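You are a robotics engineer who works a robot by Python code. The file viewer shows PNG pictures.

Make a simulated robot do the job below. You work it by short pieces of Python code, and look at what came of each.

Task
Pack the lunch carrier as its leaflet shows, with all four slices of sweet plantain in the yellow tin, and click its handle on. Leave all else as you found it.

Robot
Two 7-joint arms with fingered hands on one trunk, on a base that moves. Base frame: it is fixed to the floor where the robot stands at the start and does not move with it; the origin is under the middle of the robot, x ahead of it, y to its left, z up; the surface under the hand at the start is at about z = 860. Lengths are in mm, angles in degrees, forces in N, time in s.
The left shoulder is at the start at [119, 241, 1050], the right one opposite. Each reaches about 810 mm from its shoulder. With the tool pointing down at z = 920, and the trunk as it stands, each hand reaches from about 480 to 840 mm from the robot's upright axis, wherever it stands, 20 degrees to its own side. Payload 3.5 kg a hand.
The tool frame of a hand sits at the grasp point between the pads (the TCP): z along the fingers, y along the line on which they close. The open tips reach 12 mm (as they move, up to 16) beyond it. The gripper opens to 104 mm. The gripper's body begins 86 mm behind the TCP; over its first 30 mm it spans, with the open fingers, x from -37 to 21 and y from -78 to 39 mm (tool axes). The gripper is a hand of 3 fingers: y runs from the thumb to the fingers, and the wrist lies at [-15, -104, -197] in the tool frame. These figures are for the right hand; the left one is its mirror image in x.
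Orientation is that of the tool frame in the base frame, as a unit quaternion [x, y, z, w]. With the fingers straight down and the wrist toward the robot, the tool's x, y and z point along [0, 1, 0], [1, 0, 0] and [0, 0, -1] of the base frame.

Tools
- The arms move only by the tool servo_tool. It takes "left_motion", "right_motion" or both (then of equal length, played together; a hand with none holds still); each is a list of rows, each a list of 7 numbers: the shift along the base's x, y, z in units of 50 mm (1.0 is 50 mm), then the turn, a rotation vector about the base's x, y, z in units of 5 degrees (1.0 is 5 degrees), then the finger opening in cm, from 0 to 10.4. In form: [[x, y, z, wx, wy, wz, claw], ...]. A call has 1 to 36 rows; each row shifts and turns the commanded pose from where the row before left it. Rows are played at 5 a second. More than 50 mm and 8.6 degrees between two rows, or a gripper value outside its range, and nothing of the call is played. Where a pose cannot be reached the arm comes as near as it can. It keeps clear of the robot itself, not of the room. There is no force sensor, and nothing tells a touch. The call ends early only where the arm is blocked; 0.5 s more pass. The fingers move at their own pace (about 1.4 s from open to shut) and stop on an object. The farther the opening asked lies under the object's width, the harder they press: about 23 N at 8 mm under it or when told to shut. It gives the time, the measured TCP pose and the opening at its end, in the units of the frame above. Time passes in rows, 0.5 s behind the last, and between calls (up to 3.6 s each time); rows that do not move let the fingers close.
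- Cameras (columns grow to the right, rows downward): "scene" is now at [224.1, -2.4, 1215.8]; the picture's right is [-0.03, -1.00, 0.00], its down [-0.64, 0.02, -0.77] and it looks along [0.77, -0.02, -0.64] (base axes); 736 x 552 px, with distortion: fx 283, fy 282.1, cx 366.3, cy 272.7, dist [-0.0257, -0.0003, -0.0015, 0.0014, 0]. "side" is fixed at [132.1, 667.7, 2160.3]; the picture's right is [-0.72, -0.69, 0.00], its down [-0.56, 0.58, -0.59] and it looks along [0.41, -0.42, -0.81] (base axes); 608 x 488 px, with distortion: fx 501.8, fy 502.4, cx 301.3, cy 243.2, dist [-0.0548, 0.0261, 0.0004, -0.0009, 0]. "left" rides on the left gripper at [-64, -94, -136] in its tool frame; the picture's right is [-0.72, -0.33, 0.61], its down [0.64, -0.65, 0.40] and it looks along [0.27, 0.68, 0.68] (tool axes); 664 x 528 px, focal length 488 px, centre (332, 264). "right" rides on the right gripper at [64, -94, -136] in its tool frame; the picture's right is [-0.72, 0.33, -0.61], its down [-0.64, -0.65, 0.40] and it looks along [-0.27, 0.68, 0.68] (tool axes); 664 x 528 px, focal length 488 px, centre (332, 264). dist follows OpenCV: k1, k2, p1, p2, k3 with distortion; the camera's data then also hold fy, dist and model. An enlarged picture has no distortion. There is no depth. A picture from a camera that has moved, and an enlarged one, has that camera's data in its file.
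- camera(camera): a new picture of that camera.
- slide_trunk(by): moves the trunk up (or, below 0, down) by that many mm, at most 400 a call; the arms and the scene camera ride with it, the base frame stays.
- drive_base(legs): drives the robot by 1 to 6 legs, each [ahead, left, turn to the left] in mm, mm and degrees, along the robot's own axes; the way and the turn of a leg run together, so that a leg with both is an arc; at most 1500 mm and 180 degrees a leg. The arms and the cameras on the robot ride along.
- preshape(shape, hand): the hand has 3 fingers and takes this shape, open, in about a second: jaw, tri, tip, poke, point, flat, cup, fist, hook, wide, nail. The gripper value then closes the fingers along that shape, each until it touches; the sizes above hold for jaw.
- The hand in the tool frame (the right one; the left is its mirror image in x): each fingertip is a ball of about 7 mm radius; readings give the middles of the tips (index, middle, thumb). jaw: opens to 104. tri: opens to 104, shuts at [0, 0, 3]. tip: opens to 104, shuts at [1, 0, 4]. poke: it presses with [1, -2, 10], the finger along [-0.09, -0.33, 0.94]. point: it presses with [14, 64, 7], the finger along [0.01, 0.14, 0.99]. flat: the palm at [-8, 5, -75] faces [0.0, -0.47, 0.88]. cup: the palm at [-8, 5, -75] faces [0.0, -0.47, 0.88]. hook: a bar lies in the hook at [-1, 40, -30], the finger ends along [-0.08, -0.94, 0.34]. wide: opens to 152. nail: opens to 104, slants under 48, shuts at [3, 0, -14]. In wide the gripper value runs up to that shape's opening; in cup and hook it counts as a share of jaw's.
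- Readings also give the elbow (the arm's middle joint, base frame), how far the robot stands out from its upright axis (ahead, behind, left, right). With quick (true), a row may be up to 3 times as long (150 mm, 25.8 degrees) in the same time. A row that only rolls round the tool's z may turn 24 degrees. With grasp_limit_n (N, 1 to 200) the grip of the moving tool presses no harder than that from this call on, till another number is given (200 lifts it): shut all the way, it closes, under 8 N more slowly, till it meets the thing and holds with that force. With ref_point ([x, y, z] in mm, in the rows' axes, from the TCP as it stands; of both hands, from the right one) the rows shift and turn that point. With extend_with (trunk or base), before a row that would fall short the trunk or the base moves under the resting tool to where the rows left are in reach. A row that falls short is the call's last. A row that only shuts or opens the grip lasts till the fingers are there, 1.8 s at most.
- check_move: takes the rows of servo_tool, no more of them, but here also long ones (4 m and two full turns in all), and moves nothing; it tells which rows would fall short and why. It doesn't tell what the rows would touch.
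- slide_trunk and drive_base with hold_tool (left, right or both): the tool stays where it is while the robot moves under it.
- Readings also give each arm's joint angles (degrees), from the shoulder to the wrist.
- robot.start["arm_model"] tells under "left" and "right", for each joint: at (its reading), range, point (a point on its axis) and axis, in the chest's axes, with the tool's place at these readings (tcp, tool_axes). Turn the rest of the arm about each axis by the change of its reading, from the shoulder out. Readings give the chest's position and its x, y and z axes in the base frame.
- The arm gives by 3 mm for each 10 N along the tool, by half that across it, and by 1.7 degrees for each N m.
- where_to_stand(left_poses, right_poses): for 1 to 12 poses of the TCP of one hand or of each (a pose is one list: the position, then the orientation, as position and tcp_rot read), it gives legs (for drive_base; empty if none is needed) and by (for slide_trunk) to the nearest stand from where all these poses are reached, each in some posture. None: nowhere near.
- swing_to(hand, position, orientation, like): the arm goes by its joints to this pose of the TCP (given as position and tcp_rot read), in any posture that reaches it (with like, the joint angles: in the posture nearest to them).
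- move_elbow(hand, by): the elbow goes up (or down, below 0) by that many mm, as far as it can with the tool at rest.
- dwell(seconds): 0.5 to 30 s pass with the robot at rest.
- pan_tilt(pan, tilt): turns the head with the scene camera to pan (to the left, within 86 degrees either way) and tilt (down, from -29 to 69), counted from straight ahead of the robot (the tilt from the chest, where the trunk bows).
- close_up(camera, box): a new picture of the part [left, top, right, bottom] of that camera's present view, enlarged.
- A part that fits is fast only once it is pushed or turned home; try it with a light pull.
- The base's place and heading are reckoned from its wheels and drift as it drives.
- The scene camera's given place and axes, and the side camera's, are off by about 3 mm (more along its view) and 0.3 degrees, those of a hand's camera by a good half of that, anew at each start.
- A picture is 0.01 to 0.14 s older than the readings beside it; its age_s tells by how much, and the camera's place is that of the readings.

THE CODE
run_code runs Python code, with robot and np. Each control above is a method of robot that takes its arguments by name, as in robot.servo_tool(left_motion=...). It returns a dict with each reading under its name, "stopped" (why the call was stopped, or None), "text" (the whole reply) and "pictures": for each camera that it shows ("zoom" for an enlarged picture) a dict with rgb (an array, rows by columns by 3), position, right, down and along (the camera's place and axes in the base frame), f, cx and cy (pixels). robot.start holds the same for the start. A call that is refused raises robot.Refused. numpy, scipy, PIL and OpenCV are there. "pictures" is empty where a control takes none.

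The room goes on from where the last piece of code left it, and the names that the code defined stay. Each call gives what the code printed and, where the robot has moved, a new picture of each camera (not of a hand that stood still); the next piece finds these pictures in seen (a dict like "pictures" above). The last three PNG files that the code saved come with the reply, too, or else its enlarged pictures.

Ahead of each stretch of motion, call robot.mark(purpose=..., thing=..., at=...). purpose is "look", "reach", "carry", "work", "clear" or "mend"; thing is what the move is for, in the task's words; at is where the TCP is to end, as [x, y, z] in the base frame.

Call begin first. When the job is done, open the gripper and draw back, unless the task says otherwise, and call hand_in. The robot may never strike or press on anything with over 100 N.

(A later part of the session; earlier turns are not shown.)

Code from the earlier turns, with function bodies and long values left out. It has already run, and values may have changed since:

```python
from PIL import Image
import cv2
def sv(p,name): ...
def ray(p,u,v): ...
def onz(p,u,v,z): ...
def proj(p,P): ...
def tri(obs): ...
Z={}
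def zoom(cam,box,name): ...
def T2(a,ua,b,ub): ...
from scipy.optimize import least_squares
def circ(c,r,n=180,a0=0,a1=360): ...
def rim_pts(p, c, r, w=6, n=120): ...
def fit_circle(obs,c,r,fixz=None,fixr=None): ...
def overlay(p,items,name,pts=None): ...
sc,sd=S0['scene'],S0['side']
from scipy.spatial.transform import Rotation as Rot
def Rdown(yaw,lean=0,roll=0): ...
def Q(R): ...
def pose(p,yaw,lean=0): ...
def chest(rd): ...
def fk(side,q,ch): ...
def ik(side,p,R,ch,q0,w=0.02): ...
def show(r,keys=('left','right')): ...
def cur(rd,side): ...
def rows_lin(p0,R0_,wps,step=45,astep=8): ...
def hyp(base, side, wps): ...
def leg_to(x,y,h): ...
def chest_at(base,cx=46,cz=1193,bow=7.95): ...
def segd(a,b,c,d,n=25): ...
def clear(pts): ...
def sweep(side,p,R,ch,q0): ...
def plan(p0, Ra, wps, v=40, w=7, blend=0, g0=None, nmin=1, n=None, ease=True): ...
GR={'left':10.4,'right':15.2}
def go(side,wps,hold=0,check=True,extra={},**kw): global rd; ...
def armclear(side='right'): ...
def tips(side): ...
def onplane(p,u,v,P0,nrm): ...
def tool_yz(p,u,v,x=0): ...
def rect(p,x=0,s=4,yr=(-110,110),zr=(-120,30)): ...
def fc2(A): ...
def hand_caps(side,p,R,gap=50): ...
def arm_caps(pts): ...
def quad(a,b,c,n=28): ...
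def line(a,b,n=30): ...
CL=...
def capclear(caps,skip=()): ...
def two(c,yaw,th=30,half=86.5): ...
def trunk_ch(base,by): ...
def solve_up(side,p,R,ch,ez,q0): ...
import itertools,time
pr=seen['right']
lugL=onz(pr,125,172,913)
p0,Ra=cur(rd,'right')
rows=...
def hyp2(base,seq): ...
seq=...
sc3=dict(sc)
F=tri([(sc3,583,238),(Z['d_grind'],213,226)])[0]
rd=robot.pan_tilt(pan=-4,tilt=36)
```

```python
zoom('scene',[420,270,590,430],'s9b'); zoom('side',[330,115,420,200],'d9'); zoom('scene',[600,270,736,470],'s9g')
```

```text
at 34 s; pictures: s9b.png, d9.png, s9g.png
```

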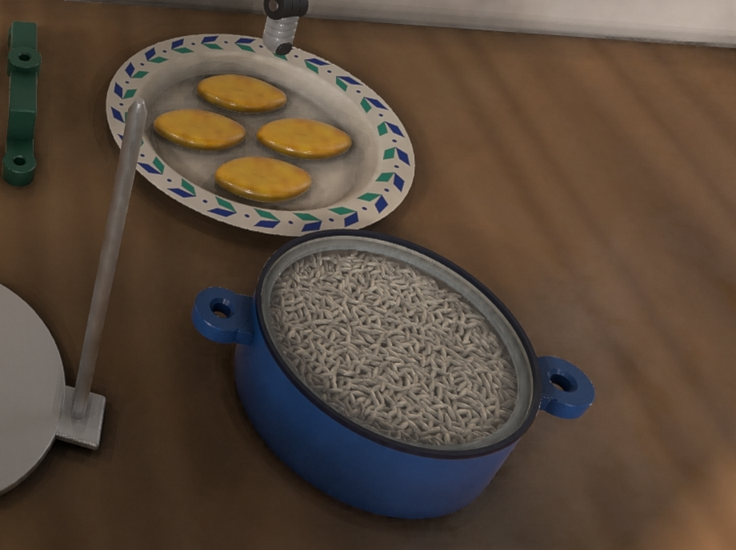

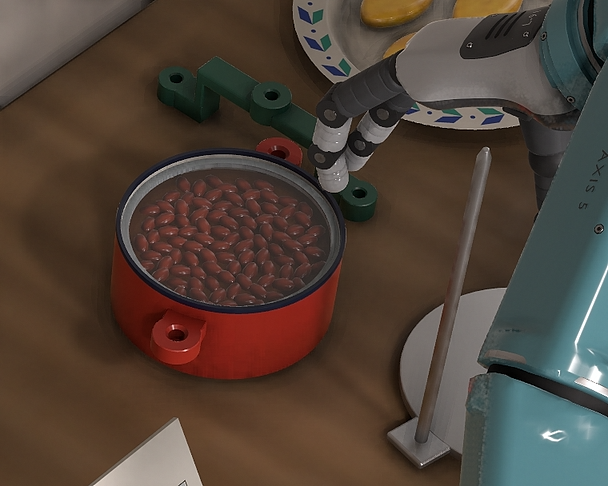

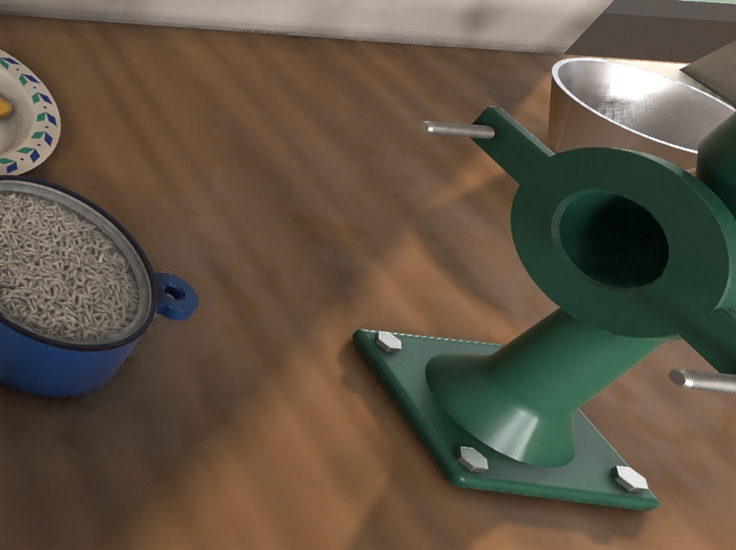

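```python
OB=[]   # picture, camera, stand, point, u, v
def add(pic,cam,st,**k):
    for n,uv in k.items(): OB.append((pic,cam,st,n,*uv))
add('s_frame','scene',0,rLt=(363,54),rLb=(189,411),rRb=(460,437),gn=(258,297))
add('s_red','scene',0,r0L=(171,243),gm=(701,220),gf=(597,221))
add('s_lid','scene',0,h1=(99,412),h2=(526,432),knob=(486,178))
add('s2_frame','scene',0,rLt=(302,46),rLb=(153,396),rRb=(452,429),gn=(250,243),gm=(218,149),gf=(158,137),bL=(570,323))
add('s2_blue','scene',0,bL=(119,249))
add('d_frame','side',0,rLt=(184,161),rRt=(391,53),rLb=(127,419),rRb=(314,314),bL=(338,179),bR=(507,78),gn=(72,200))
add('d_red','side',0,r0L=(185,331),r0R=(312,118),gf=(355,30),gm=(467,50),gn=(572,166))
add('d_lid','side',0,h1=(253,413),h2=(506,201),knob=(189,147))
add('d9','side',0,r1L=(177,334),r1R=(280,150),gf=(176,77),gm=(271,94),gn=(359,193),rLt=(486,149))
add('r_red','right',1,r0L=(116,99),r0R=(565,391))
add('s3_red','scene',1,r0L=(152,362),r0R=(572,151),rLt=(668,134))
add('s3_frame','scene',1,rLt=(175,102),rRt=(530,56),rLb=(207,416),rRb=(480,363),gm=(264,98),gn=(304,191),bL=(549,231),r0R=(129,108))
add('r_red2','right',1,r0L=(55,96)); add('r_rim2','right',1,r0L=(207,115))
add('s8_red','scene',1,r1L=(178,321),r1R=(505,142),rLt=(417,92),gm=(558,80),gn=(621,228))
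add('s9','scene',2,rLt=(191,46),rRt=(600,128),rLb=(225,379),rRb=(535,467),r1L=(154,145),r1R=(411,108),gm=(476,80),gn=(470,192),bL=(688,352))
add('l9','left',2,r1L=(365,466),rLt=(640,350))
add('r9','right',2,r1R=(154,116),gm=(414,200),gn=(102,413))
add('s9b','scene',2,bL=(221,308),bR=(563,381),rRt=(139,101),gm=(24,58),gn=(20,160))
STAND={0:(0,0),1:(204,-267),2:(191,-508)}
SIG={'scene':(3,.3),'side':(3,.3),'left':(1.6,.17),'right':(1.6,.17)}
PAIRS=[('r0L','r0R'),('r1L','r1R'),('bL','bR'),('rLt','rRt'),('rLb','rRb'),('h1','h2')]
SAMEZ=[('r0L','r0R','r1L','r1R','bL','bR'),('rLt','rRt'),('rLb','rRb'),('h1','h2')]
VERT=[('rLt','rLb'),('rRt','rRb')]
BA={'pts':{},'cam':{c:np.zeros(6) for c in SIG},'st':{}}
def axes(p):
    M=np.array([p['right'],p['down'],p['along']],float).T; U,_,V=np.linalg.svd(M); return U@V
def stand_T(st,x):
    c=np.array([*STAND[st],0.]); Rz=Rot.from_euler('z',x[2],degrees=True).as_matrix(); return Rz,c+[x[0],x[1],0]-Rz@c
def corr(p,cam,e=None):
    e=BA['cam'][cam] if e is None else e
    M=axes(p); o=np.array(p['position'],float)+M@e[:3]; M=M@Rot.from_rotvec(e[3:],degrees=True).as_matrix()
    q=dict(p); q.update(position=o,right=M[:,0],down=M[:,1],along=M[:,2]); return q
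def bundle(verbose=True):
    names=sorted({o[3] for o in OB}); sts=sorted(s for s in STAND if s>0); cams=list(SIG)
    key=lambda o:(o[1],tuple(np.round(Z[o[0]]['position'],2)))
    poses=sorted({key(o) for o in OB if o[1]!='side'})
    for n in names:
        if n not in BA['pts']:
            ob=[(Z[o[0]],o[4],o[5]) for o in OB if o[3]==n]
            BA['pts'][n]=tri(ob)[0] if len({tuple(np.round(a[0]['position'],-1)) for a in ob})>1 else onz(*ob[0],913)
    x0=np.r_[np.concatenate([BA['pts'][n] for n in names]),np.concatenate([BA['cam'][c] for c in cams]),np.concatenate([BA['st'].get(s,np.zeros(3)) for s in sts]),np.zeros(6*len(poses)),173]
    a=3*len(names);b=a+24;c=b+3*len(sts)
    pre=[(names.index(o[3]),cams.index(o[1]),o[2],poses.index(key(o)) if o[1]!='side' else -1,axes(Z[o[0]]),np.array(Z[o[0]]['position'],float),Z[o[0]],o[4],o[5]) for o in OB]
    def f(x):
        P=x[:a].reshape(-1,3);E=x[a:b].reshape(4,6);Sx=x[b:c].reshape(-1,3);N=x[c:-1].reshape(-1,6);res=[]
        ST={s:stand_T(s,Sx[i]) for i,s in enumerate(sts)}; ST[0]=(np.eye(3),np.zeros(3))
        for ip,ic,st,k,M,o,p,u,v in pre:
            Rz,t=ST[st]; X=Rz.T@(P[ip]-t); e=E[ic]+(N[k] if k>=0 else 0)
            Y=M.T@(X-o)-e[:3]; Y=Y-np.cross(np.radians(e[3:]),Y)
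            sg=max(1.2,0.25*p['f']/Y[2])
            res+=[(p['cx']+p['f']*Y[0]/Y[2]-u)/sg,(p['cy']+p['f']*Y[1]/Y[2]-v)/sg]
        for i,cn in enumerate(cams): res+=[*(E[i,:3]/SIG[cn][0]),*(E[i,3:]/SIG[cn][1])]
        res+=list((Sx/[15,15,1.5]).ravel())+list((N/[.35,.35,.35,.07,.07,.07]).ravel())
        g=lambda n:P[names.index(n)]
        for m,n in PAIRS:
            if m in names and n in names: res.append((np.linalg.norm(g(m)-g(n))-x[-1])/.2)
        for G in SAMEZ:
            G=[n for n in G if n in names]; res+=[(g(n)[2]-g(G[0])[2])/.2 for n in G[1:]]
        for m,n in VERT:
            if m in names and n in names: res+=list((g(m)-g(n))[:2]/.3)
        return np.array(res)
    s=least_squares(f,x0,loss='soft_l1',f_scale=2,max_nfev=25); x=s.x
    BA['pts']={n:x[3*i:3*i+3] for i,n in enumerate(names)}; BA['cam']={cn:x[a+6*i:a+6*i+6] for i,cn in enumerate(cams)}; BA['st']={st:x[b+3*i:b+3*i+3] for i,st in enumerate(sts)}
    r=s.fun[:2*len(OB)].reshape(-1,2)
    if verbose:
        print('rms',np.sqrt((r**2).mean()).round(2),'spacing',x[-1].round(1),'bad',[(o[0],o[3],e.round(1).tolist()) for o,e in zip(OB,r) if np.abs(e).max()>2.5])
        print({k:v.round(2).tolist() for k,v in BA['cam'].items()},{k:v.round(2).tolist() for k,v in BA['st'].items()})
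def here(n,st):
    Rz,t=stand_T(st,BA['st'][st]); return Rz.T@((BA['pts'][n] if isinstance(n,str) else np.array(n,float))-t)
t0=time.time(); bundle(); print(time.time()-t0)
for n in BA['pts']: print(n,BA['pts'][n],here(n,2))
print('pins',tri([(Z['s9g'],425,127),(Z['d_grind'],114,206)]),tri([(Z['s9g'],676,377),(Z['d_grind'],271,284)]))
```

```text
rms 0.72 spacing 173.9 bad [('s_red', 'r0L', [3.7, 0.5]), ('s2_frame', 'gf', [2.9, -0.3])]
{'scene': [2.7, 4.34, 0.62, 0.32, -0.23, -0.04], 'side': [0.26, -2.15, -1.92, -0.06, -0.02, 0.21], 'left': [-0.62, -0.24, 0.42, -0.11, 0.02, 0.0], 'right': [3.41, 4.55, 0.94, -0.2, 0.14, 0.0]} {1: [1.38, -3.89, 0.53], 2: [1.82, -3.88, 0.44]}
4.601634502410889
bL [ 705.8 -641.7  910.7] [ 703.  -641.8  910.7]
bR [ 677.9 -813.4  910.8] [ 673.7 -813.2  910.8]
gf [1010.6 -532.8  871. ] [1008.6 -535.2  871. ]
gm [ 931.8 -531.7  905. ] [ 929.8 -533.5  905. ]
gn [ 852.6 -530.3  870.8] [ 850.7 -531.5  870.8]
h1 [546.5 557.7 871.1] [552.8 558.9 871.1]
h2 [531.8 384.5 871. ] [536.8 385.8 871. ]
knob [677.2 488.7 886.3] [683.  488.8 886.3]
r0L [ 899.5 -261.7  910.7] [ 899.5 -263.3  910.7]
r0R [ 955.5 -426.3  910.8] [ 954.3 -428.3  910.8]
r1L [ 835.8 -322.3  910.7] [ 835.4 -323.4  910.7]
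r1R [ 890.4 -487.5  910.8] [ 888.7 -488.9  910.8]
rLb [ 697.7 -394.2  863.1] [ 696.8 -394.2  863.1]
rLt [ 697.8 -394.2 1097.9] [ 696.9 -394.2 1097.9]
rRb [ 662.2 -564.4  863.1] [ 660.  -564.2  863.1]
rRt [ 662.2 -564.4 1097.8] [ 660.  -564.1 1097.8]
pins (array([ 735. , -955.9, 1022.5]), [0.4, 0.4]) (array([ 583.1, -978.4, 1003.6]), [1.1, 1.1])
at 34 s; pictures: none, as the robot has not moved
```

```python
r=robot.camera(camera='scene'); 
for k in r:
    if k not in('pictures','text'): rd[k]=r[k]
print(rd['right_grip_width'],rd['right_fingertips'],rd['left_fingertips'])
def balls(p,pts,rad=7):
    im=p['rgb'].copy()
    for P in pts:
        u,v=proj(p,P)[0]; d=(P-p['position'])@p['along']
        cv2.circle(im,(int(round(u)),int(round(v))),int(round(p['f']*rad/d)),(0,255,0),1); cv2.circle(im,(int(round(u)),int(round(v))),1,(0,255,0),-1)
    return im
zoom('right',[310,190,440,300],'rf'); zoom('left',[225,190,355,300],'lf'); zoom('scene',[440,215,530,290],'sfR'); zoom('scene',[170,195,270,290],'sfL')
Image.fromarray(balls(Z['rf'],tips('right'))).save('a.png'); Image.fromarray(balls(Z['lf'],tips('left'))).save('b.png')
Image.fromarray(np.hstack([balls(Z['sfR'],tips('right')),balls(Z['sfL'],tips('left'))])).save('c.png')
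for k,s in (('rf','right'),('lf','left'),('sfR','right'),('sfL','left')): print(k,proj(Z[k],tips(s)).tolist(),Z[k]['f'])
```

```text
96.1 [[6.1, 57.5, 3.1], [-11.7, 59.7, 3.9], [-0.3, -60.1, 0.9]] [[-6.4, 57.9, 2.6], [11.1, 59.0, 4.3], [-0.4, -59.4, 2.2]]
rf [[199.2635679442216, 303.2120800112119], [334.21692642314224, 413.403960704766], [-319.2885665766239, 1659.7627920742736]] 2339.9
lf [[482.2093476207999, 277.20873555764433], [356.57795693573394, 398.8978154337625], [1038.5921179097304, 1638.601135993438]] 2339.9
sfR [[98.1431380805447, 267.88561508401585], [145.63285350935865, 267.52601934183997], [313.0768397990931, 488.05665278390694]] 2055.8
sfL [[461.89621690915067, 204.7996017576227], [394.6145765822374, 211.06058979389198], [242.78453779778204, 482.18780381882465]] 1608.7
at 39 s; pictures: a.png, b.png, c.png
```

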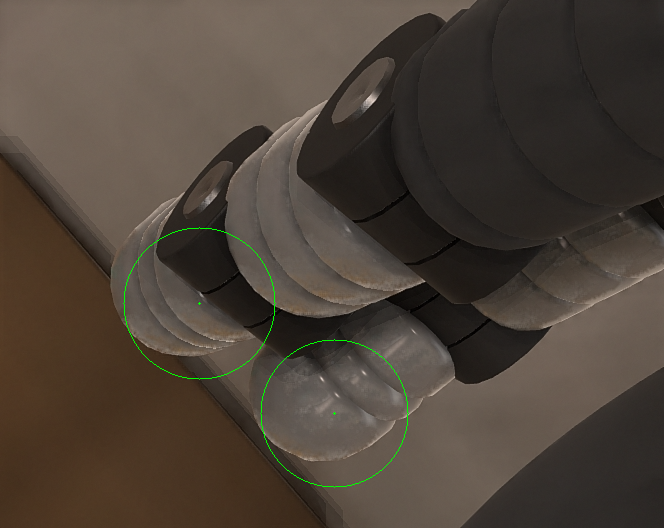

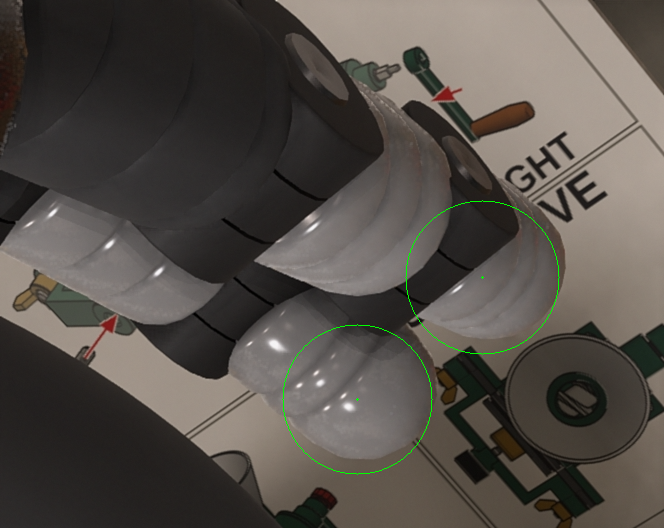

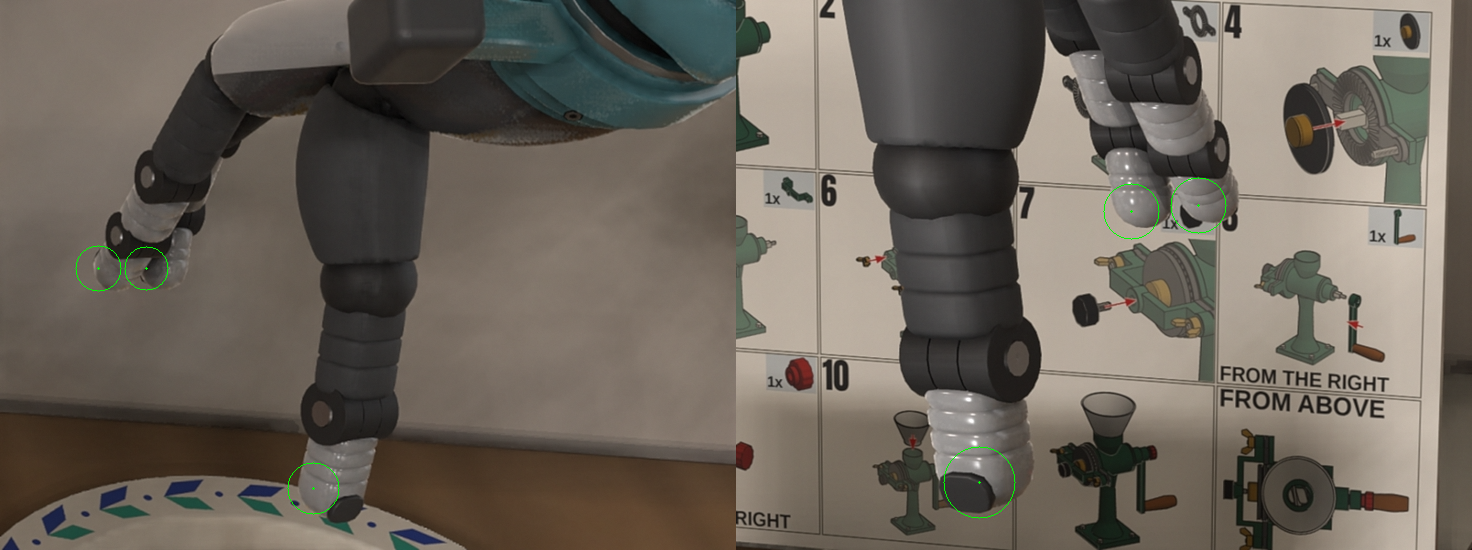

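```python
print('R lug by right cam',onz(Z['r9'],154,116,911),'L lug by left cam',onz(Z['l9'],365,466,911))
CL['grinder']=(np.r_[line((650,-1020,860),(650,-1030,1080)),line((590,-1005,1010),(730,-1000,1010))],45)
YAW=np.degrees(np.arctan2(888.7-835.4,488.9-323.4)); print(YAW)
Tg=two([862,-404,907],YAW,th=30,half=87)
ch=chest(rd)
for s,q0 in (('left',np.array([100,20,-110,80,50,-40,110.])),('right',np.array([100,35,-110,70,110,-30,20.]))):
    for ez in (1000,1060,1120,1170,1210,1240):
        q,e,pp=solve_up(s,*Tg[s],ch,ez,q0); print(s,round(e),q.round(),pp[3].round(),capclear(arm_caps(pp),('wall','leaf2')))
    print(capclear(hand_caps(s,*Tg[s],60)))
```

```text
R lug by right cam [ 888.6 -480.6  911. ] L lug by left cam [ 836.  -324.3  911. ]
17.851381579867944
left 0 [ 60.  21. -48.  75.  38. -57.  58.] [ 447. -138. 1032.] {'rodL': 101, 'rodR': 273, 'leaf1': 42, 'grinder': 669}
left 0 [ 67.  25. -62.  75.  44. -51.  66.] [ 454. -118. 1060.] {'rodL': 101, 'rodR': 273, 'leaf1': 35, 'grinder': 669}
left 0 [ 82.  29. -88.  75.  53. -40.  80.] [ 469. -100. 1120.] {'rodL': 101, 'rodR': 273, 'leaf1': 32, 'grinder': 669}
left 0 [  95.   27. -110.   75.   58.  -30.   92.] [ 482. -106. 1170.] {'rodL': 101, 'rodR': 273, 'leaf1': 38, 'grinder': 669}
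left 0 [ 104.   22. -128.   75.   59.  -20.  105.] [ 493. -124. 1210.] {'rodL': 101, 'rodR': 273, 'leaf1': 48, 'grinder': 669}
left 0 [ 111.   16. -142.   75.   52.  -13.  124.] [ 501. -150. 1240.] {'rodL': 101, 'rodR': 273, 'leaf1': 60, 'grinder': 669}
{'rodL': 45, 'rodR': 213, 'leaf1': 100, 'leaf2': 88, 'grinder': 597, 'wall': 193}
right 0 [ 73.  18. -60.  50.  75. -47.  21.] [ 581. -764. 1083.] {'rodL': 217, 'rodR': 95, 'leaf1': 496, 'grinder': 149}
right 0 [ 72.  18. -58.  50.  73. -48.  20.] [ 580. -762. 1080.] {'rodL': 217, 'rodR': 94, 'leaf1': 496, 'grinder': 150}
right 0 [ 83.  21. -85.  50.  95. -36.  22.] [ 592. -774. 1120.] {'rodL': 217, 'rodR': 101, 'leaf1': 496, 'grinder': 153}
right 0 [  96.   19. -117.   51.  132.  -24.   11.] [ 601. -763. 1170.] {'rodL': 217, 'rodR': 100, 'leaf1': 496, 'grinder': 183}
right 0 [ 101.   15. -133.   51.  161.  -20.   -4.] [ 603. -747. 1192.] {'rodL': 217, 'rodR': 96, 'leaf1': 496, 'grinder': 205}
right 0 [ 102.   15. -135.   51.  164.  -20.   -6.] [ 603. -745. 1194.] {'rodL': 217, 'rodR': 96, 'leaf1': 496, 'grinder': 207}
{'rodL': 143, 'rodR': 118, 'leaf1': 419, 'leaf2': 269, 'grinder': 301, 'wall': 126}
at 39 s; pictures: none, as the robot has not moved
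```

```python
KN=[]  # picture, camera, known point (base frame as read), u, v, sigma mm
def tipsn(side,T=None):
    p0,Ra=cur(rd,side); m=1 if side=='right' else -1
    return np.array([[6*m,58.3,3],[-11.3*m,59,4],[0,-59.5,2]])@Ra.T+p0
tr,tl=tipsn('right'),tipsn('left')
KN+=[('rf','right',tr[0],187,280,1.3),('rf','right',tr[1],322,388,1.3),('lf','left',tl[0],488,262,1.3),('lf','left',tl[1],361,385,1.3),
     ('sfR','scene',tr[2],333,490,1.2),('sfR','scene',tr[1],163,266,1.5),('sfL','scene',tl[2],240,478,1.2),('sfL','scene',tl[1],399,205,1.5),
     ('s4_red','scene',np.array([845.2,-369.3,950.3]),470,337,1.2),('s8_red','scene',np.array([781.7,-427.7,925.1]),469,303,1.2)]
SIG={'scene':(3,7,.3),'side':(3,7,.3),'left':(1.7,4,.17),'right':(1.7,4,.17)}
def bundle(verbose=True,sn=(.35,.07),sarm=(.35,.07)):
    names=sorted({o[3] for o in OB}); sts=sorted(s for s in STAND if s>0); cams=list(SIG)
    key=lambda o:(o[1],tuple(np.round(Z[o[0]]['position'],2)))
    poses=sorted({key(o) for o in OB if o[1]!='side'})
    for n in names:
        if n not in BA['pts']:
            ob=[(Z[o[0]],o[4],o[5]) for o in OB if o[3]==n]
            BA['pts'][n]=tri(ob)[0] if len({tuple(np.round(a[0]['position'],-1)) for a in ob})>1 else onz(*ob[0],913)
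    x0=np.r_[np.concatenate([BA['pts'][n] for n in names]),np.concatenate([BA['cam'][c] for c in cams]),np.concatenate([BA['st'].get(s,np.zeros(3)) for s in sts]),np.zeros(6*len(poses)),173]
    a=3*len(names);b=a+24;c=b+3*len(sts)
    ip=np.array([names.index(o[3]) for o in OB]); ic=np.array([cams.index(o[1]) for o in OB]); ist=np.array([([0]+sts).index(o[2]) for o in OB]); ik_=np.array([poses.index(key(o)) if o[1]!='side' else len(poses) for o in OB])
    def pack(L): return (np.array([axes(Z[o[0]]) for o in L]),np.array([Z[o[0]]['position'] for o in L],float),np.array([[Z[o[0]][k] for k in('f','cx','cy')] for o in L],float))
    M,O,K=pack(OB); UV=np.array([o[4:6] for o in OB],float)
    M2,O2,K2=pack(KN); X2=np.array([o[2] for o in KN]); UV2=np.array([o[3:5] for o in KN],float); S2=np.array([o[5] for o in KN]); ic2=np.array([cams.index(o[1]) for o in KN])
    NS=np.array([[sn[0]]*3+[sn[1]]*3 if k[0]=='scene' else [sarm[0]]*3+[sarm[1]]*3 for k in poses])
    def pr(X,M,O,K,e):
        Y=np.einsum('nji,nj->ni',M,X-O)-e[:,:3]; Y=Y-np.cross(np.radians(e[:,3:]),Y)
        return K[:,1:]+K[:,:1]*Y[:,:2]/Y[:,2:],K[:,:1]/Y[:,2:]
    def f(x):
        P=x[:a].reshape(-1,3);E=x[a:b].reshape(4,6);Sx=x[b:c].reshape(-1,3);N=x[c:-1].reshape(-1,6)
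        ST=[(np.eye(3),np.zeros(3))]+[stand_T(s,Sx[i]) for i,s in enumerate(sts)]
        Rz=np.array([s[0] for s in ST])[ist]; t=np.array([s[1] for s in ST])[ist]
        uv,sc_=pr(np.einsum('nji,nj->ni',Rz,P[ip]-t),M,O,K,E[ic]+np.r_[N,np.zeros((1,6))][ik_])
        res=list(((uv-UV)/np.maximum(1.2,0.25*sc_)).ravel())
        uv,sc_=pr(X2,M2,O2,K2,E[ic2]); res+=list(((uv-UV2)/sc_/S2[:,None]).ravel())
        for i,cn in enumerate(cams): s_=SIG[cn]; res+=list(E[i]/[s_[0],s_[0],s_[1],s_[2],s_[2],s_[2]])
        res+=list((Sx/[15,15,1.5]).ravel())+list((N/NS).ravel())
        g=lambda n:P[names.index(n)]
        for m,n in PAIRS:
            if m in names and n in names: res.append((np.linalg.norm(g(m)-g(n))-x[-1])/.2)
        for G in SAMEZ:
            G=[n for n in G if n in names]; res+=[(g(n)[2]-g(G[0])[2])/.2 for n in G[1:]]
        for m,n in VERT:
            if m in names and n in names: res+=list((g(m)-g(n))[:2]/.3)
        return np.array(res)
    s=least_squares(f,x0,loss='soft_l1',f_scale=2,max_nfev=25); x=s.x
    BA['pts']={n:x[3*i:3*i+3] for i,n in enumerate(names)}; BA['cam']={cn:x[a+6*i:a+6*i+6] for i,cn in enumerate(cams)}; BA['st']={st:x[b+3*i:b+3*i+3] for i,st in enumerate(sts)}
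    BA['N']=dict(zip(poses,x[c:-1].reshape(-1,6)))
    r=s.fun[:2*len(OB)].reshape(-1,2); r2=s.fun[2*len(OB):2*len(OB)+2*len(KN)].reshape(-1,2)
    if verbose:
        print('cost',s.cost.round(1),'rms',np.sqrt((r**2).mean()).round(2),'spacing',x[-1].round(1),'bad',[(o[0],o[3],e.round(1).tolist()) for o,e in zip(OB,r) if np.abs(e).max()>2.5])
        print('known',r2.round(1).tolist())
        print({k:v.round(2).tolist() for k,v in BA['cam'].items()},{k:v.round(2).tolist() for k,v in BA['st'].items()})
bundle()
for k,v in BA['N'].items(): print(k[0],np.array(k[1]),v.round(2).tolist())
print([here(n,2) for n in('r1L','r1R','rLt','rRt')])
bundle(sarm=(3,.3))
for k,v in BA['N'].items(): print(k[0],np.array(k[1]),v.round(2).tolist())
print([here(n,2) for n in('r1L','r1R','rLt','rRt')])
```

```text
cost 39.6 rms 0.65 spacing 172.1 bad [('s2_frame', 'gf', [2.8, -0.7])]
known [[0.3, -0.3], [-0.4, 0.5], [0.2, 0.5], [0.0, 0.4], [-0.3, 0.2], [0.3, 0.8], [1.0, -1.1], [0.6, -0.4], [-1.2, -0.3], [-0.0, -0.0]]
{'scene': [-0.99, 3.52, 3.52, 0.34, -0.32, -0.1], 'side': [-0.62, -1.03, 4.61, -0.14, -0.06, 0.25], 'left': [-0.9, 0.41, 3.01, -0.12, -0.03, -0.03], 'right': [1.09, 1.57, 0.33, -0.12, 0.03, 0.0]} {1: [-1.54, 3.35, 0.44], 2: [-0.44, 4.07, 0.46]}
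left [ 559.7 -346.1 1315.3] [-0.06, -0.06, 0.02, -0.01, -0.01, -0.01]
right [ 634.8 -441.1 1312.3] [0.05, 0.03, 0.03, -0.01, 0.02, 0.0]
right [ 754.7 -629.  1178.5] [-0.0, 0.03, -0.01, -0.0, 0.0, -0.01]
right [ 813.  -312.4 1069.7] [0.24, 0.01, 0.11, -0.0, 0.03, 0.0]
right [ 816.4 -313.  1164.4] [-0.23, -0.03, -0.14, 0.0, -0.05, 0.01]
scene [ 160.1   -2.5 1357.3] [-0.07, 0.01, 0.05, 0.03, 0.02, 0.01]
scene [ 224.1   -2.4 1215.8] [0.07, 0.0, -0.06, -0.02, -0.01, -0.05]
scene [ 349.9 -294.3 1365. ] [-0.06, -0.03, 0.0, -0.01, 0.01, -0.01]
scene [ 351.5 -294.5 1360.1] [0.03, 0.06, -0.04, 0.0, -0.02, -0.02]
scene [ 352.7 -489.6 1366.2] [-0.01, 0.08, -0.01, 0.0, -0.02, 0.03]
[array([ 833.4, -321.7,  914.5]), array([ 886.3, -485.5,  914.6]), array([ 696.1, -391.7, 1099.8]), array([ 659.7, -559.8, 1099.7])]
cost 37.4 rms 0.64 spacing 172.2 bad [('s2_frame', 'gf', [2.8, -0.7])]
known [[0.4, -0.1], [-0.3, 0.7], [-0.0, 0.3], [-0.1, 0.2], [-0.3, 0.3], [0.3, 0.9], [0.9, -0.9], [0.5, -0.3], [-1.3, -0.2], [-0.1, 0.1]]
{'scene': [-0.91, 3.29, 3.66, 0.33, -0.32, -0.1], 'side': [-0.91, -1.26, 3.93, -0.14, -0.07, 0.24], 'left': [-0.7, 0.82, 1.61, -0.08, -0.0, -0.01], 'right': [0.85, 1.59, 0.69, -0.05, 0.05, -0.01]} {1: [-1.44, 3.11, 0.46], 2: [-0.43, 3.52, 0.47]}
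left [ 559.7 -346.1 1315.3] [-1.33, -0.98, 0.9, -0.1, 0.02, -0.02]
right [ 634.8 -441.1 1312.3] [0.48, 0.36, 0.09, -0.04, 0.04, 0.03]
right [ 754.7 -629.  1178.5] [0.4, 0.2, -0.13, 0.03, 0.04, -0.07]
right [ 813.  -312.4 1069.7] [0.9, 0.18, 0.46, -0.01, 0.03, -0.0]
right [ 816.4 -313.  1164.4] [-0.02, 0.12, -0.02, -0.01, -0.0, -0.0]
scene [ 160.1   -2.5 1357.3] [-0.07, 0.01, 0.05, 0.03, 0.02, 0.01]
scene [ 224.1   -2.4 1215.8] [0.07, 0.01, -0.06, -0.02, -0.01, -0.05]
scene [ 349.9 -294.3 1365. ] [-0.05, -0.05, -0.0, -0.0, 0.02, -0.01]
scene [ 351.5 -294.5 1360.1] [0.03, 0.04, -0.03, 0.01, -0.01, -0.02]
scene [ 352.7 -489.6 1366.2] [0.0, 0.05, 0.01, 0.01, -0.02, 0.03]
[array([ 834.1, -321.5,  914.2]), array([ 887. , -485.5,  914.3]), array([ 696.8, -391.7, 1099.6]), array([ 660.4, -559.9, 1099.5])]
at 39 s; pictures: none, as the robot has not moved
```

```python
bundle(verbose=False,sarm=(.6,.1))
def go2(W,hold=0,check=True,extra={},dry=False,**kw):
    global rd
    R_={};Wp={}
    for s in W:
        p0,Ra=cur(rd,s); Wp[s]=[(a[0],Ra if a[1] is None else a[1],GR[s] if a[2] is None else a[2]) for a in W[s]]
        R_[s]=plan(p0,Ra,Wp[s],**kw)
    n=max(len(r) for r in R_.values()); kw2=dict(kw); kw2['n']=n
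    M={s+'_motion':plan(*cur(rd,s),Wp[s],**kw2)+[[0,0,0,0,0,0,float(Wp[s][-1][2])]]*hold for s in W}
    if dry: return M
    if check:
        t=robot.check_move(**M)['text']
        if not t.startswith('every row is in reach'): print('NOT MOVED:',t); return None
    rd=robot.servo_tool(**M,**extra)
    for s in W: GR[s]=Wp[s][-1][2]
    show(rd)
    for s in W: print(s,'err',cur(rd,s)[0]-Wp[s][-1][0],(Rot.from_matrix(cur(rd,s)[1]@Wp[s][-1][1].T).as_rotvec(degrees=True)),'tips',rd[s+'_fingertips'])
    return rd
def simclear(M,gap=70):
    # rough forecast: least joint change from row to row
    for k,rows in M.items():
        s=k.split('_')[0]; p,R=cur(rd,s); q=np.array(rd[s+'_joint angles']); ch=chest(rd); worst={}
        for r in rows:
            p=p+np.array(r[:3])*50; R=Rot.from_rotvec(np.array(r[3:6])*5,degrees=True).as_matrix()@R
            q,e=ik(s,p,R,ch,q,w=0.01); pp=fk(s,q,ch)[2]
            for kk,v in capclear(arm_caps(pp)+hand_caps(s,p,R,gap)).items(): worst[kk]=min(worst.get(kk,1e9),v)
        print(s,worst,'q',q.round(),'elbow',pp[3].round())
def setrods(st):
    for k,n in(('rodL','rL'),('rodR','rR')): CL[k]=(line(here(n+'b',st),here(n+'t',st)),4.5)
setrods(2)
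a,b=here('r1L',2),here('r1R',2); C=(a+b)/2; YAW=np.degrees(np.arctan2(b[0]-a[0],a[1]-b[1])); print(C,YAW)
TH=30
Tg=two([C[0],C[1],910],YAW,th=TH,half=86)
pre={s:(Tg[s][0]-Tg[s][1][:,2]*52,Tg[s][1]) for s in Tg}
W={'left':[([775,-285,1105],Rdown(15,0,-18),7.5),(*pre['left'],5.6)],'right':[((pre['right'][0]+[-8,-45,50]),Rdown(18,0,22),7.5),(*pre['right'],5.6)]}
M=go2(W,dry=True,blend=40,v=35); print(len(M['left_motion'])); simclear(M); print(robot.check_move(**M)['text'])
```

```text
[ 859.8 -403.6  914.7] 17.873422309216938
11
left {'rodL': 59, 'rodR': 227, 'leaf1': 32, 'leaf2': 88, 'grinder': 626, 'wall': 201} q [ 66.  28. -52.  82.  45. -60.  61.] elbow [ 445. -103. 1062.]
right {'rodL': 169, 'rodR': 114, 'leaf1': 438, 'leaf2': 290, 'grinder': 146, 'wall': 118} q [  94.   26. -100.   55.  111.  -34.   20.] elbow [ 597. -795. 1172.]
every row is in reach
left fingertips at the last pose, as now bent (base frame): [[883.0, -284.0, 956.0], [880.0, -271.0, 946.0], [770.0, -315.0, 954.0]]
right fingertips at the last pose, as now bent (base frame): [[946.0, -485.0, 956.0], [953.0, -498.0, 947.0], [838.0, -526.0, 955.0]]
at 41 s; pictures: scene, side
```

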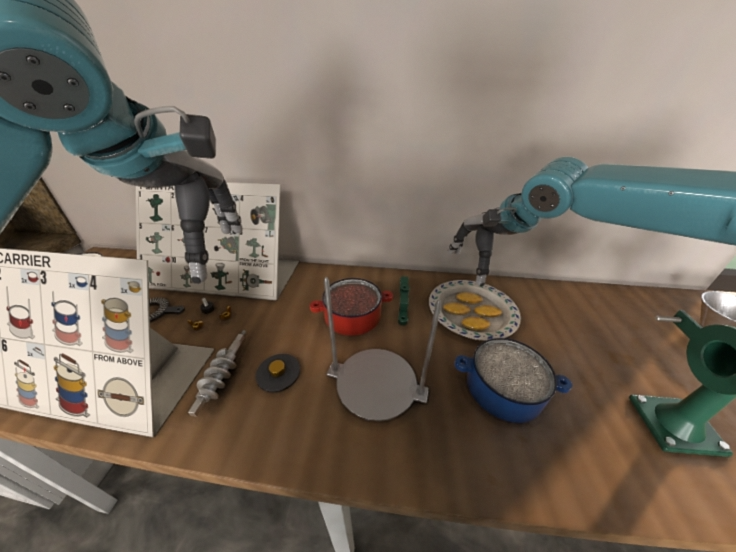

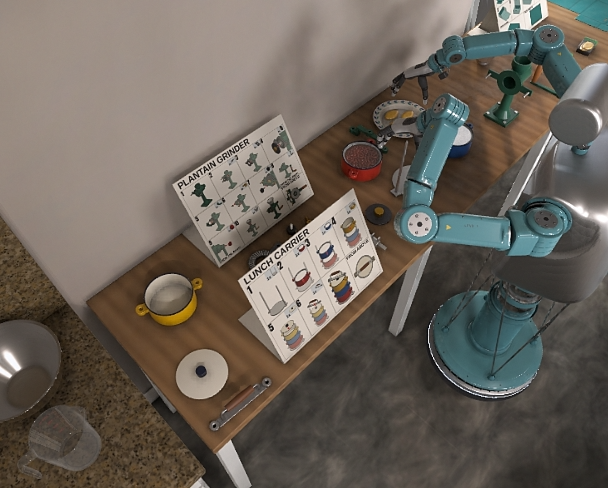

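```python
def side_here(p,st):
    q=corr(p,'side'); Rz,t=stand_T(st,BA['st'][st])
    q.update(position=Rz.T@(q['position']-t),right=Rz.T@q['right'],down=Rz.T@q['down'],along=Rz.T@q['along']); return q
cor,e=tri([(corr(seen['scene'],'scene'),146,260),(side_here(seen['side'],2),354,188)]); print(cor,e)
if cor[1]>-116:
    robot.mark(purpose='reach',thing='red tin',at=Tg['right'][0].round().tolist())
    go2(W,blend=40,v=35); armclear('left'); armclear('right')
    zoom('left',[200,230,460,470],'l10'); zoom('right',[200,230,460,470],'r10'); zoom('scene',[280,230,430,350],'s10')
```

```text
[ 678.4 -112.8 1126.4] [0.6, 0.6]
t 45.7 stopped None
left [ 825.1 -297.2  955.7] [0.569, 0.781, -0.149, 0.209] 55.7 q [68.2, 29.3, -57.0, 81.8, 46.9, -58.0, 63.6] elb [445.7, -96.4, 1074.5]
right [ 893.9 -508.4  955.3] [0.568, 0.781, 0.152, -0.209] 55.4 q [93.2, 25.5, -98.5, 54.5, 109.5, -34.9, 20.6] elb [593.6, -795.1, 1170.3]
base [190.6, -508.0, 8.9] chest [241.0, -502.7, 1198.4] [0.9783, 0.1588, -0.1333] trunk [-290.0, 464.0]
left err [-0.3 -0.2  0.7] [ 0.3 -0.2  0.1] tips [[-5.6, 34.3, 4.4], [10.9, 34.2, 4.4], [0.0, -36.0, 3.4]]
right err [-0.2  1.8  0.3] [-0.  -0.   0.1] tips [[6.4, 35.9, 3.7], [-11.2, 36.3, 3.9], [-0.2, -36.1, 3.9]]
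{'rodL': 161, 'rodR': 335, 'leafedge': 79, 'leaftop': 94, 'leafL': 452}
{'rodL': 271, 'rodR': 171, 'leafedge': 542, 'leaftop': 542, 'leafL': 944}
at 46 s; pictures: scene, right, left, side, l10.png, r10.png, s10.png
```

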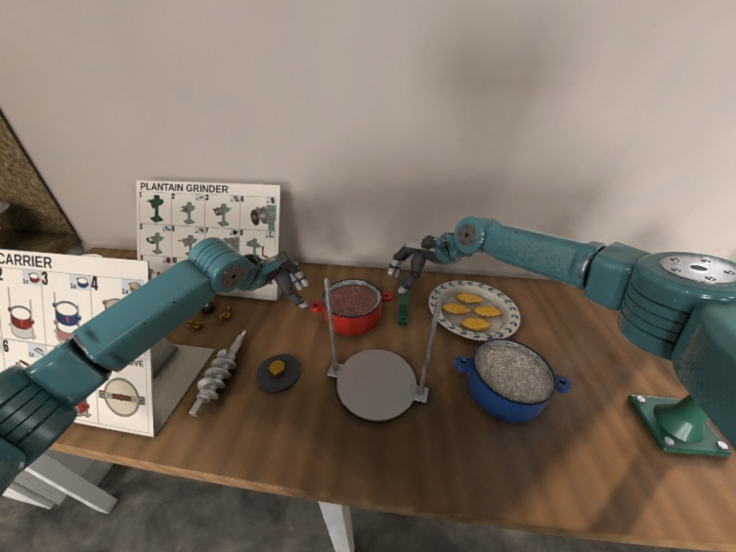

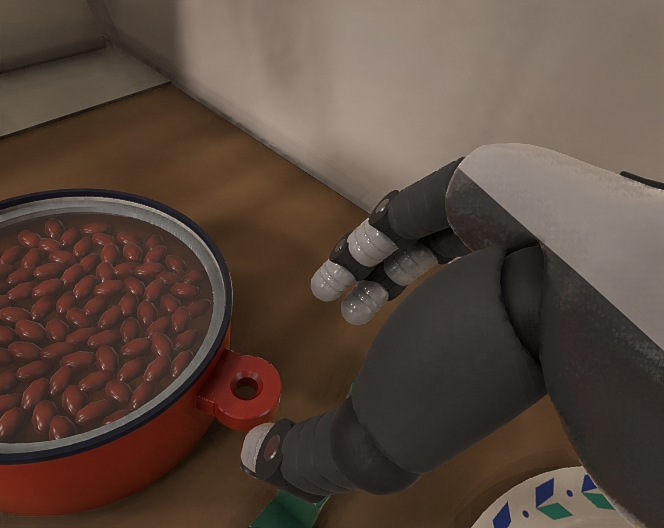

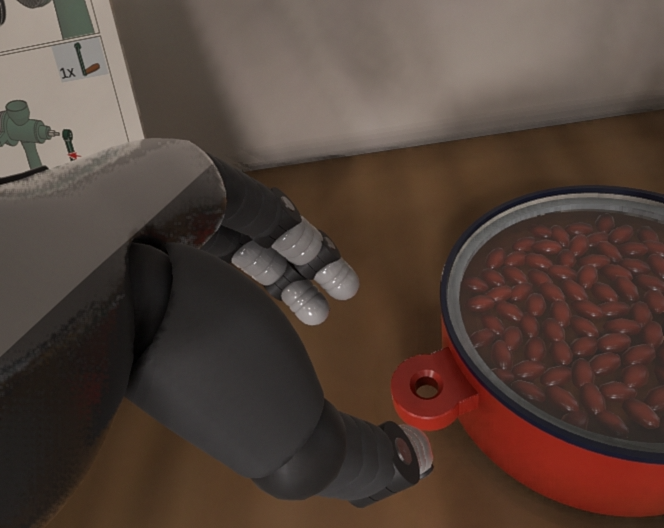

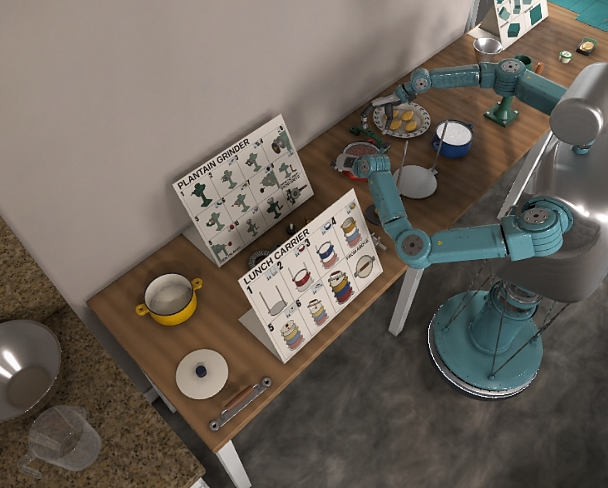

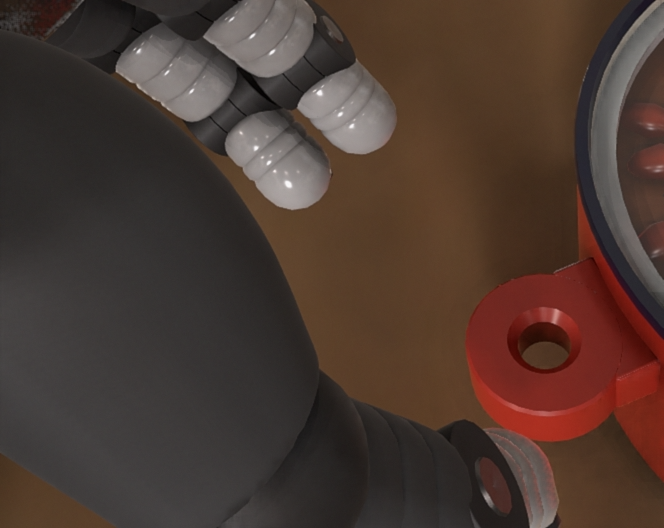

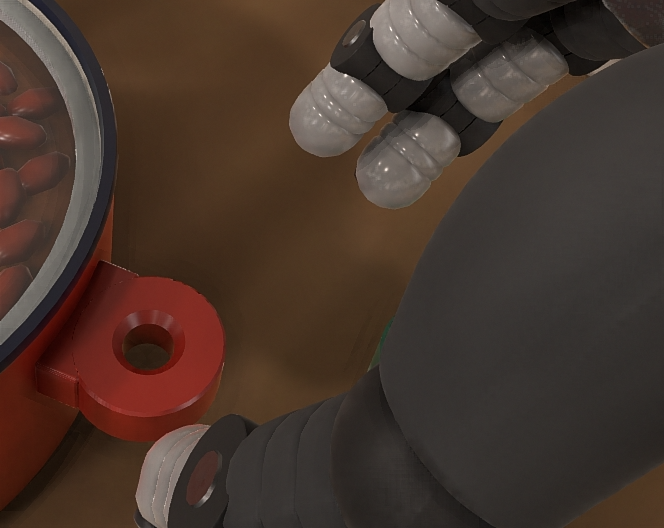

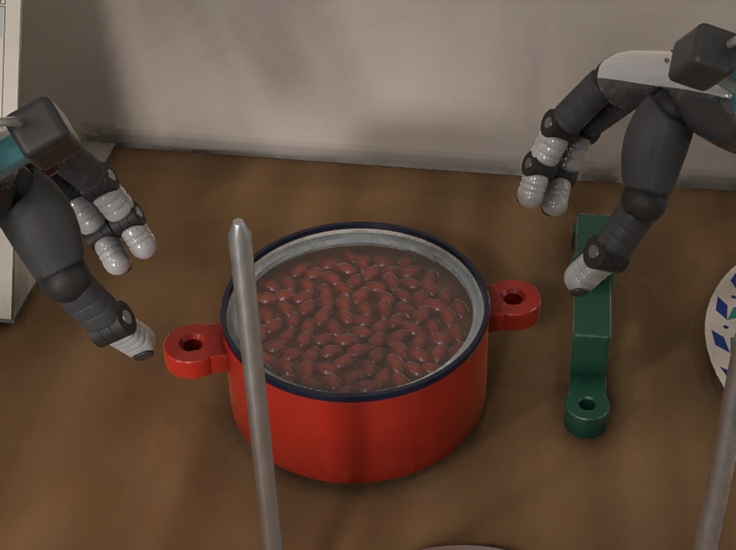

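```python
add('l10','left',2,r1L=(544,340)); add('r10','right',2,r1R=(148,342)); add('s10','scene',2,r1L=(192,343),r1R=(514,296),rLt=(238,221),gn=(587,402))
def tipsg(side,y,z=4):
    p0,Ra=cur(rd,side); m=1 if side=='right' else -1
    return np.array([[6*m,y,z],[-11.1*m,y,z],[0,-y-0.7,z-.5]])@Ra.T+p0
tr,tl=tipsg('right',35.3),tipsg('left',35)
KN+=[('r10','right',tr[0],325,120,1.0),('r10','right',tr[1],392,172,1.0),('l10','left',tl[0],361,117,1.0),('l10','left',tl[1],294,173,1.0),
     ('s10','scene',tl[0],144,245,1.0),('s10','scene',tl[1],118,262,1.0),('s10','scene',tr[0],530,197,1.0),('s10','scene',tr[1],553,204,1.0)]
bundle(sarm=(.6,.1))
a,b=here('r1L',2),here('r1R',2); print(a,b,here('rLt',2),here('rRt',2))
print(onz(corr(Z['l10'],'left'),544,340,a[2]),onz(corr(Z['r10'],'right'),148,342,a[2]))
for k,cam,P in (('l10','left',a),('r10','right',b)):
    overlay(corr(Z[k],cam),[circ(P,15,40),circ(P-[0,0,12],15,40),circ(P,7,20)],k+'.png')
```

```text
cost 44.5 rms 0.63 spacing 172.2 bad [('s2_frame', 'gf', [2.8, -0.7])]
known [[0.4, 0.5], [-0.2, 1.3], [0.6, 0.4], [0.5, 0.3], [-0.0, 0.4], [0.6, 1.0], [1.5, -1.0], [1.1, -0.2], [-0.7, -0.1], [0.4, 0.1], [0.1, -1.1], [-0.3, -0.3], [-0.5, -0.2], [-0.3, 0.1], [-0.7, 0.2], [-1.1, 0.0], [-0.6, -1.1], [0.6, 0.2]]
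{'scene': [-1.07, 3.43, 3.06, 0.35, -0.36, -0.12], 'side': [-0.4, -0.73, 3.21, -0.13, -0.09, 0.22], 'left': [-1.47, 0.52, 2.58, -0.12, -0.02, -0.02], 'right': [0.87, 0.73, 0.86, -0.08, 0.03, -0.04]} {1: [-1.39, 3.29, 0.43], 2: [-0.15, 3.97, 0.47]}
[ 833.5 -321.4  914.7] [ 886.5 -485.3  914.8] [ 696.2 -391.4 1100.2] [ 659.8 -559.6 1100.1]
[ 833.7 -321.4  914.7] [ 886.2 -485.6  914.7]
at 46 s; pictures: l10.png, r10.png
```

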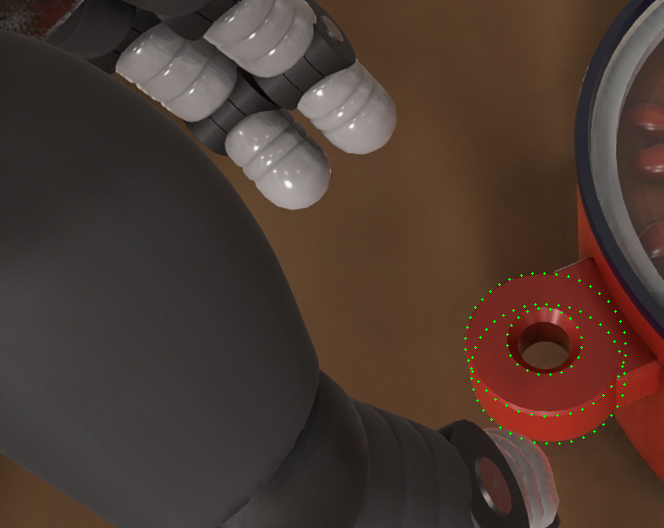

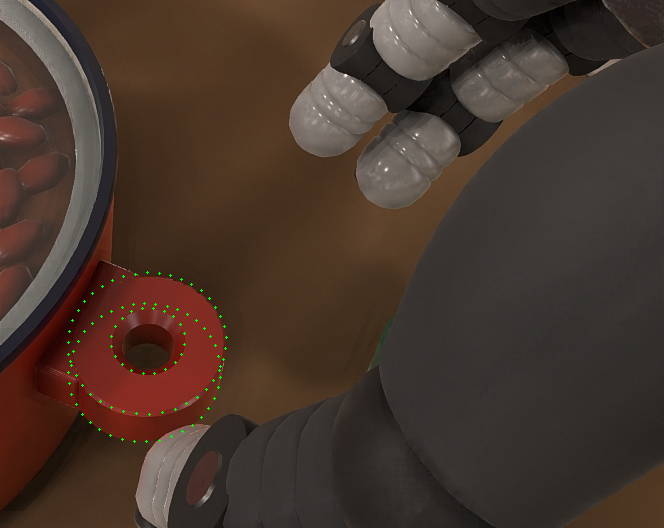

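```python
C=(a+b)/2; YAW=np.degrees(np.arctan2(b[0]-a[0],a[1]-b[1]))
Tg=two([C[0],C[1],911.5],YAW,th=TH,half=86.5)
go2({s:[(*Tg[s],4.6)] for s in Tg},v=18)
armclear('left')
zoom('left',[200,230,460,470],'l11'); zoom('right',[200,230,460,470],'r11'); zoom('scene',[280,240,430,350],'s11')
```

```text
t 47.2 stopped None
left [ 834.2 -320.9  910. ] [0.569, 0.781, -0.154, 0.21] 45.2 q [66.1, 24.8, -59.6, 75.9, 43.6, -52.6, 64.6] elb [454.4, -116.8, 1058.2]
right [ 886.9 -486.6  911.6] [0.568, 0.781, 0.153, -0.208] 46.6 q [90.1, 21.6, -101.7, 51.8, 110.6, -29.7, 20.4] elb [598.3, -775.6, 1151.5]
base [190.7, -508.0, 8.9] chest [240.9, -501.2, 1197.5] [0.978, 0.1587, -0.1351] trunk [-290.0, 464.0]
left err [ 0.8  0.1 -1.5] [-0.2  0.  -0.1] tips [[-6.5, 30.2, 3.1], [11.1, 29.4, 4.3], [0.6, -31.1, 3.5]]
right err [ 0.3 -1.   0.1] [-0.  -0.2 -0. ] tips [[6.0, 29.7, 4.4], [-10.6, 30.2, 4.6], [0.2, -31.2, 2.5]]
{'rodL': 143, 'rodR': 317, 'leafedge': 82, 'leaftop': 122, 'leafL': 467}
at 47 s; pictures: scene, right, left, side, l11.png, r11.png, s11.png
```

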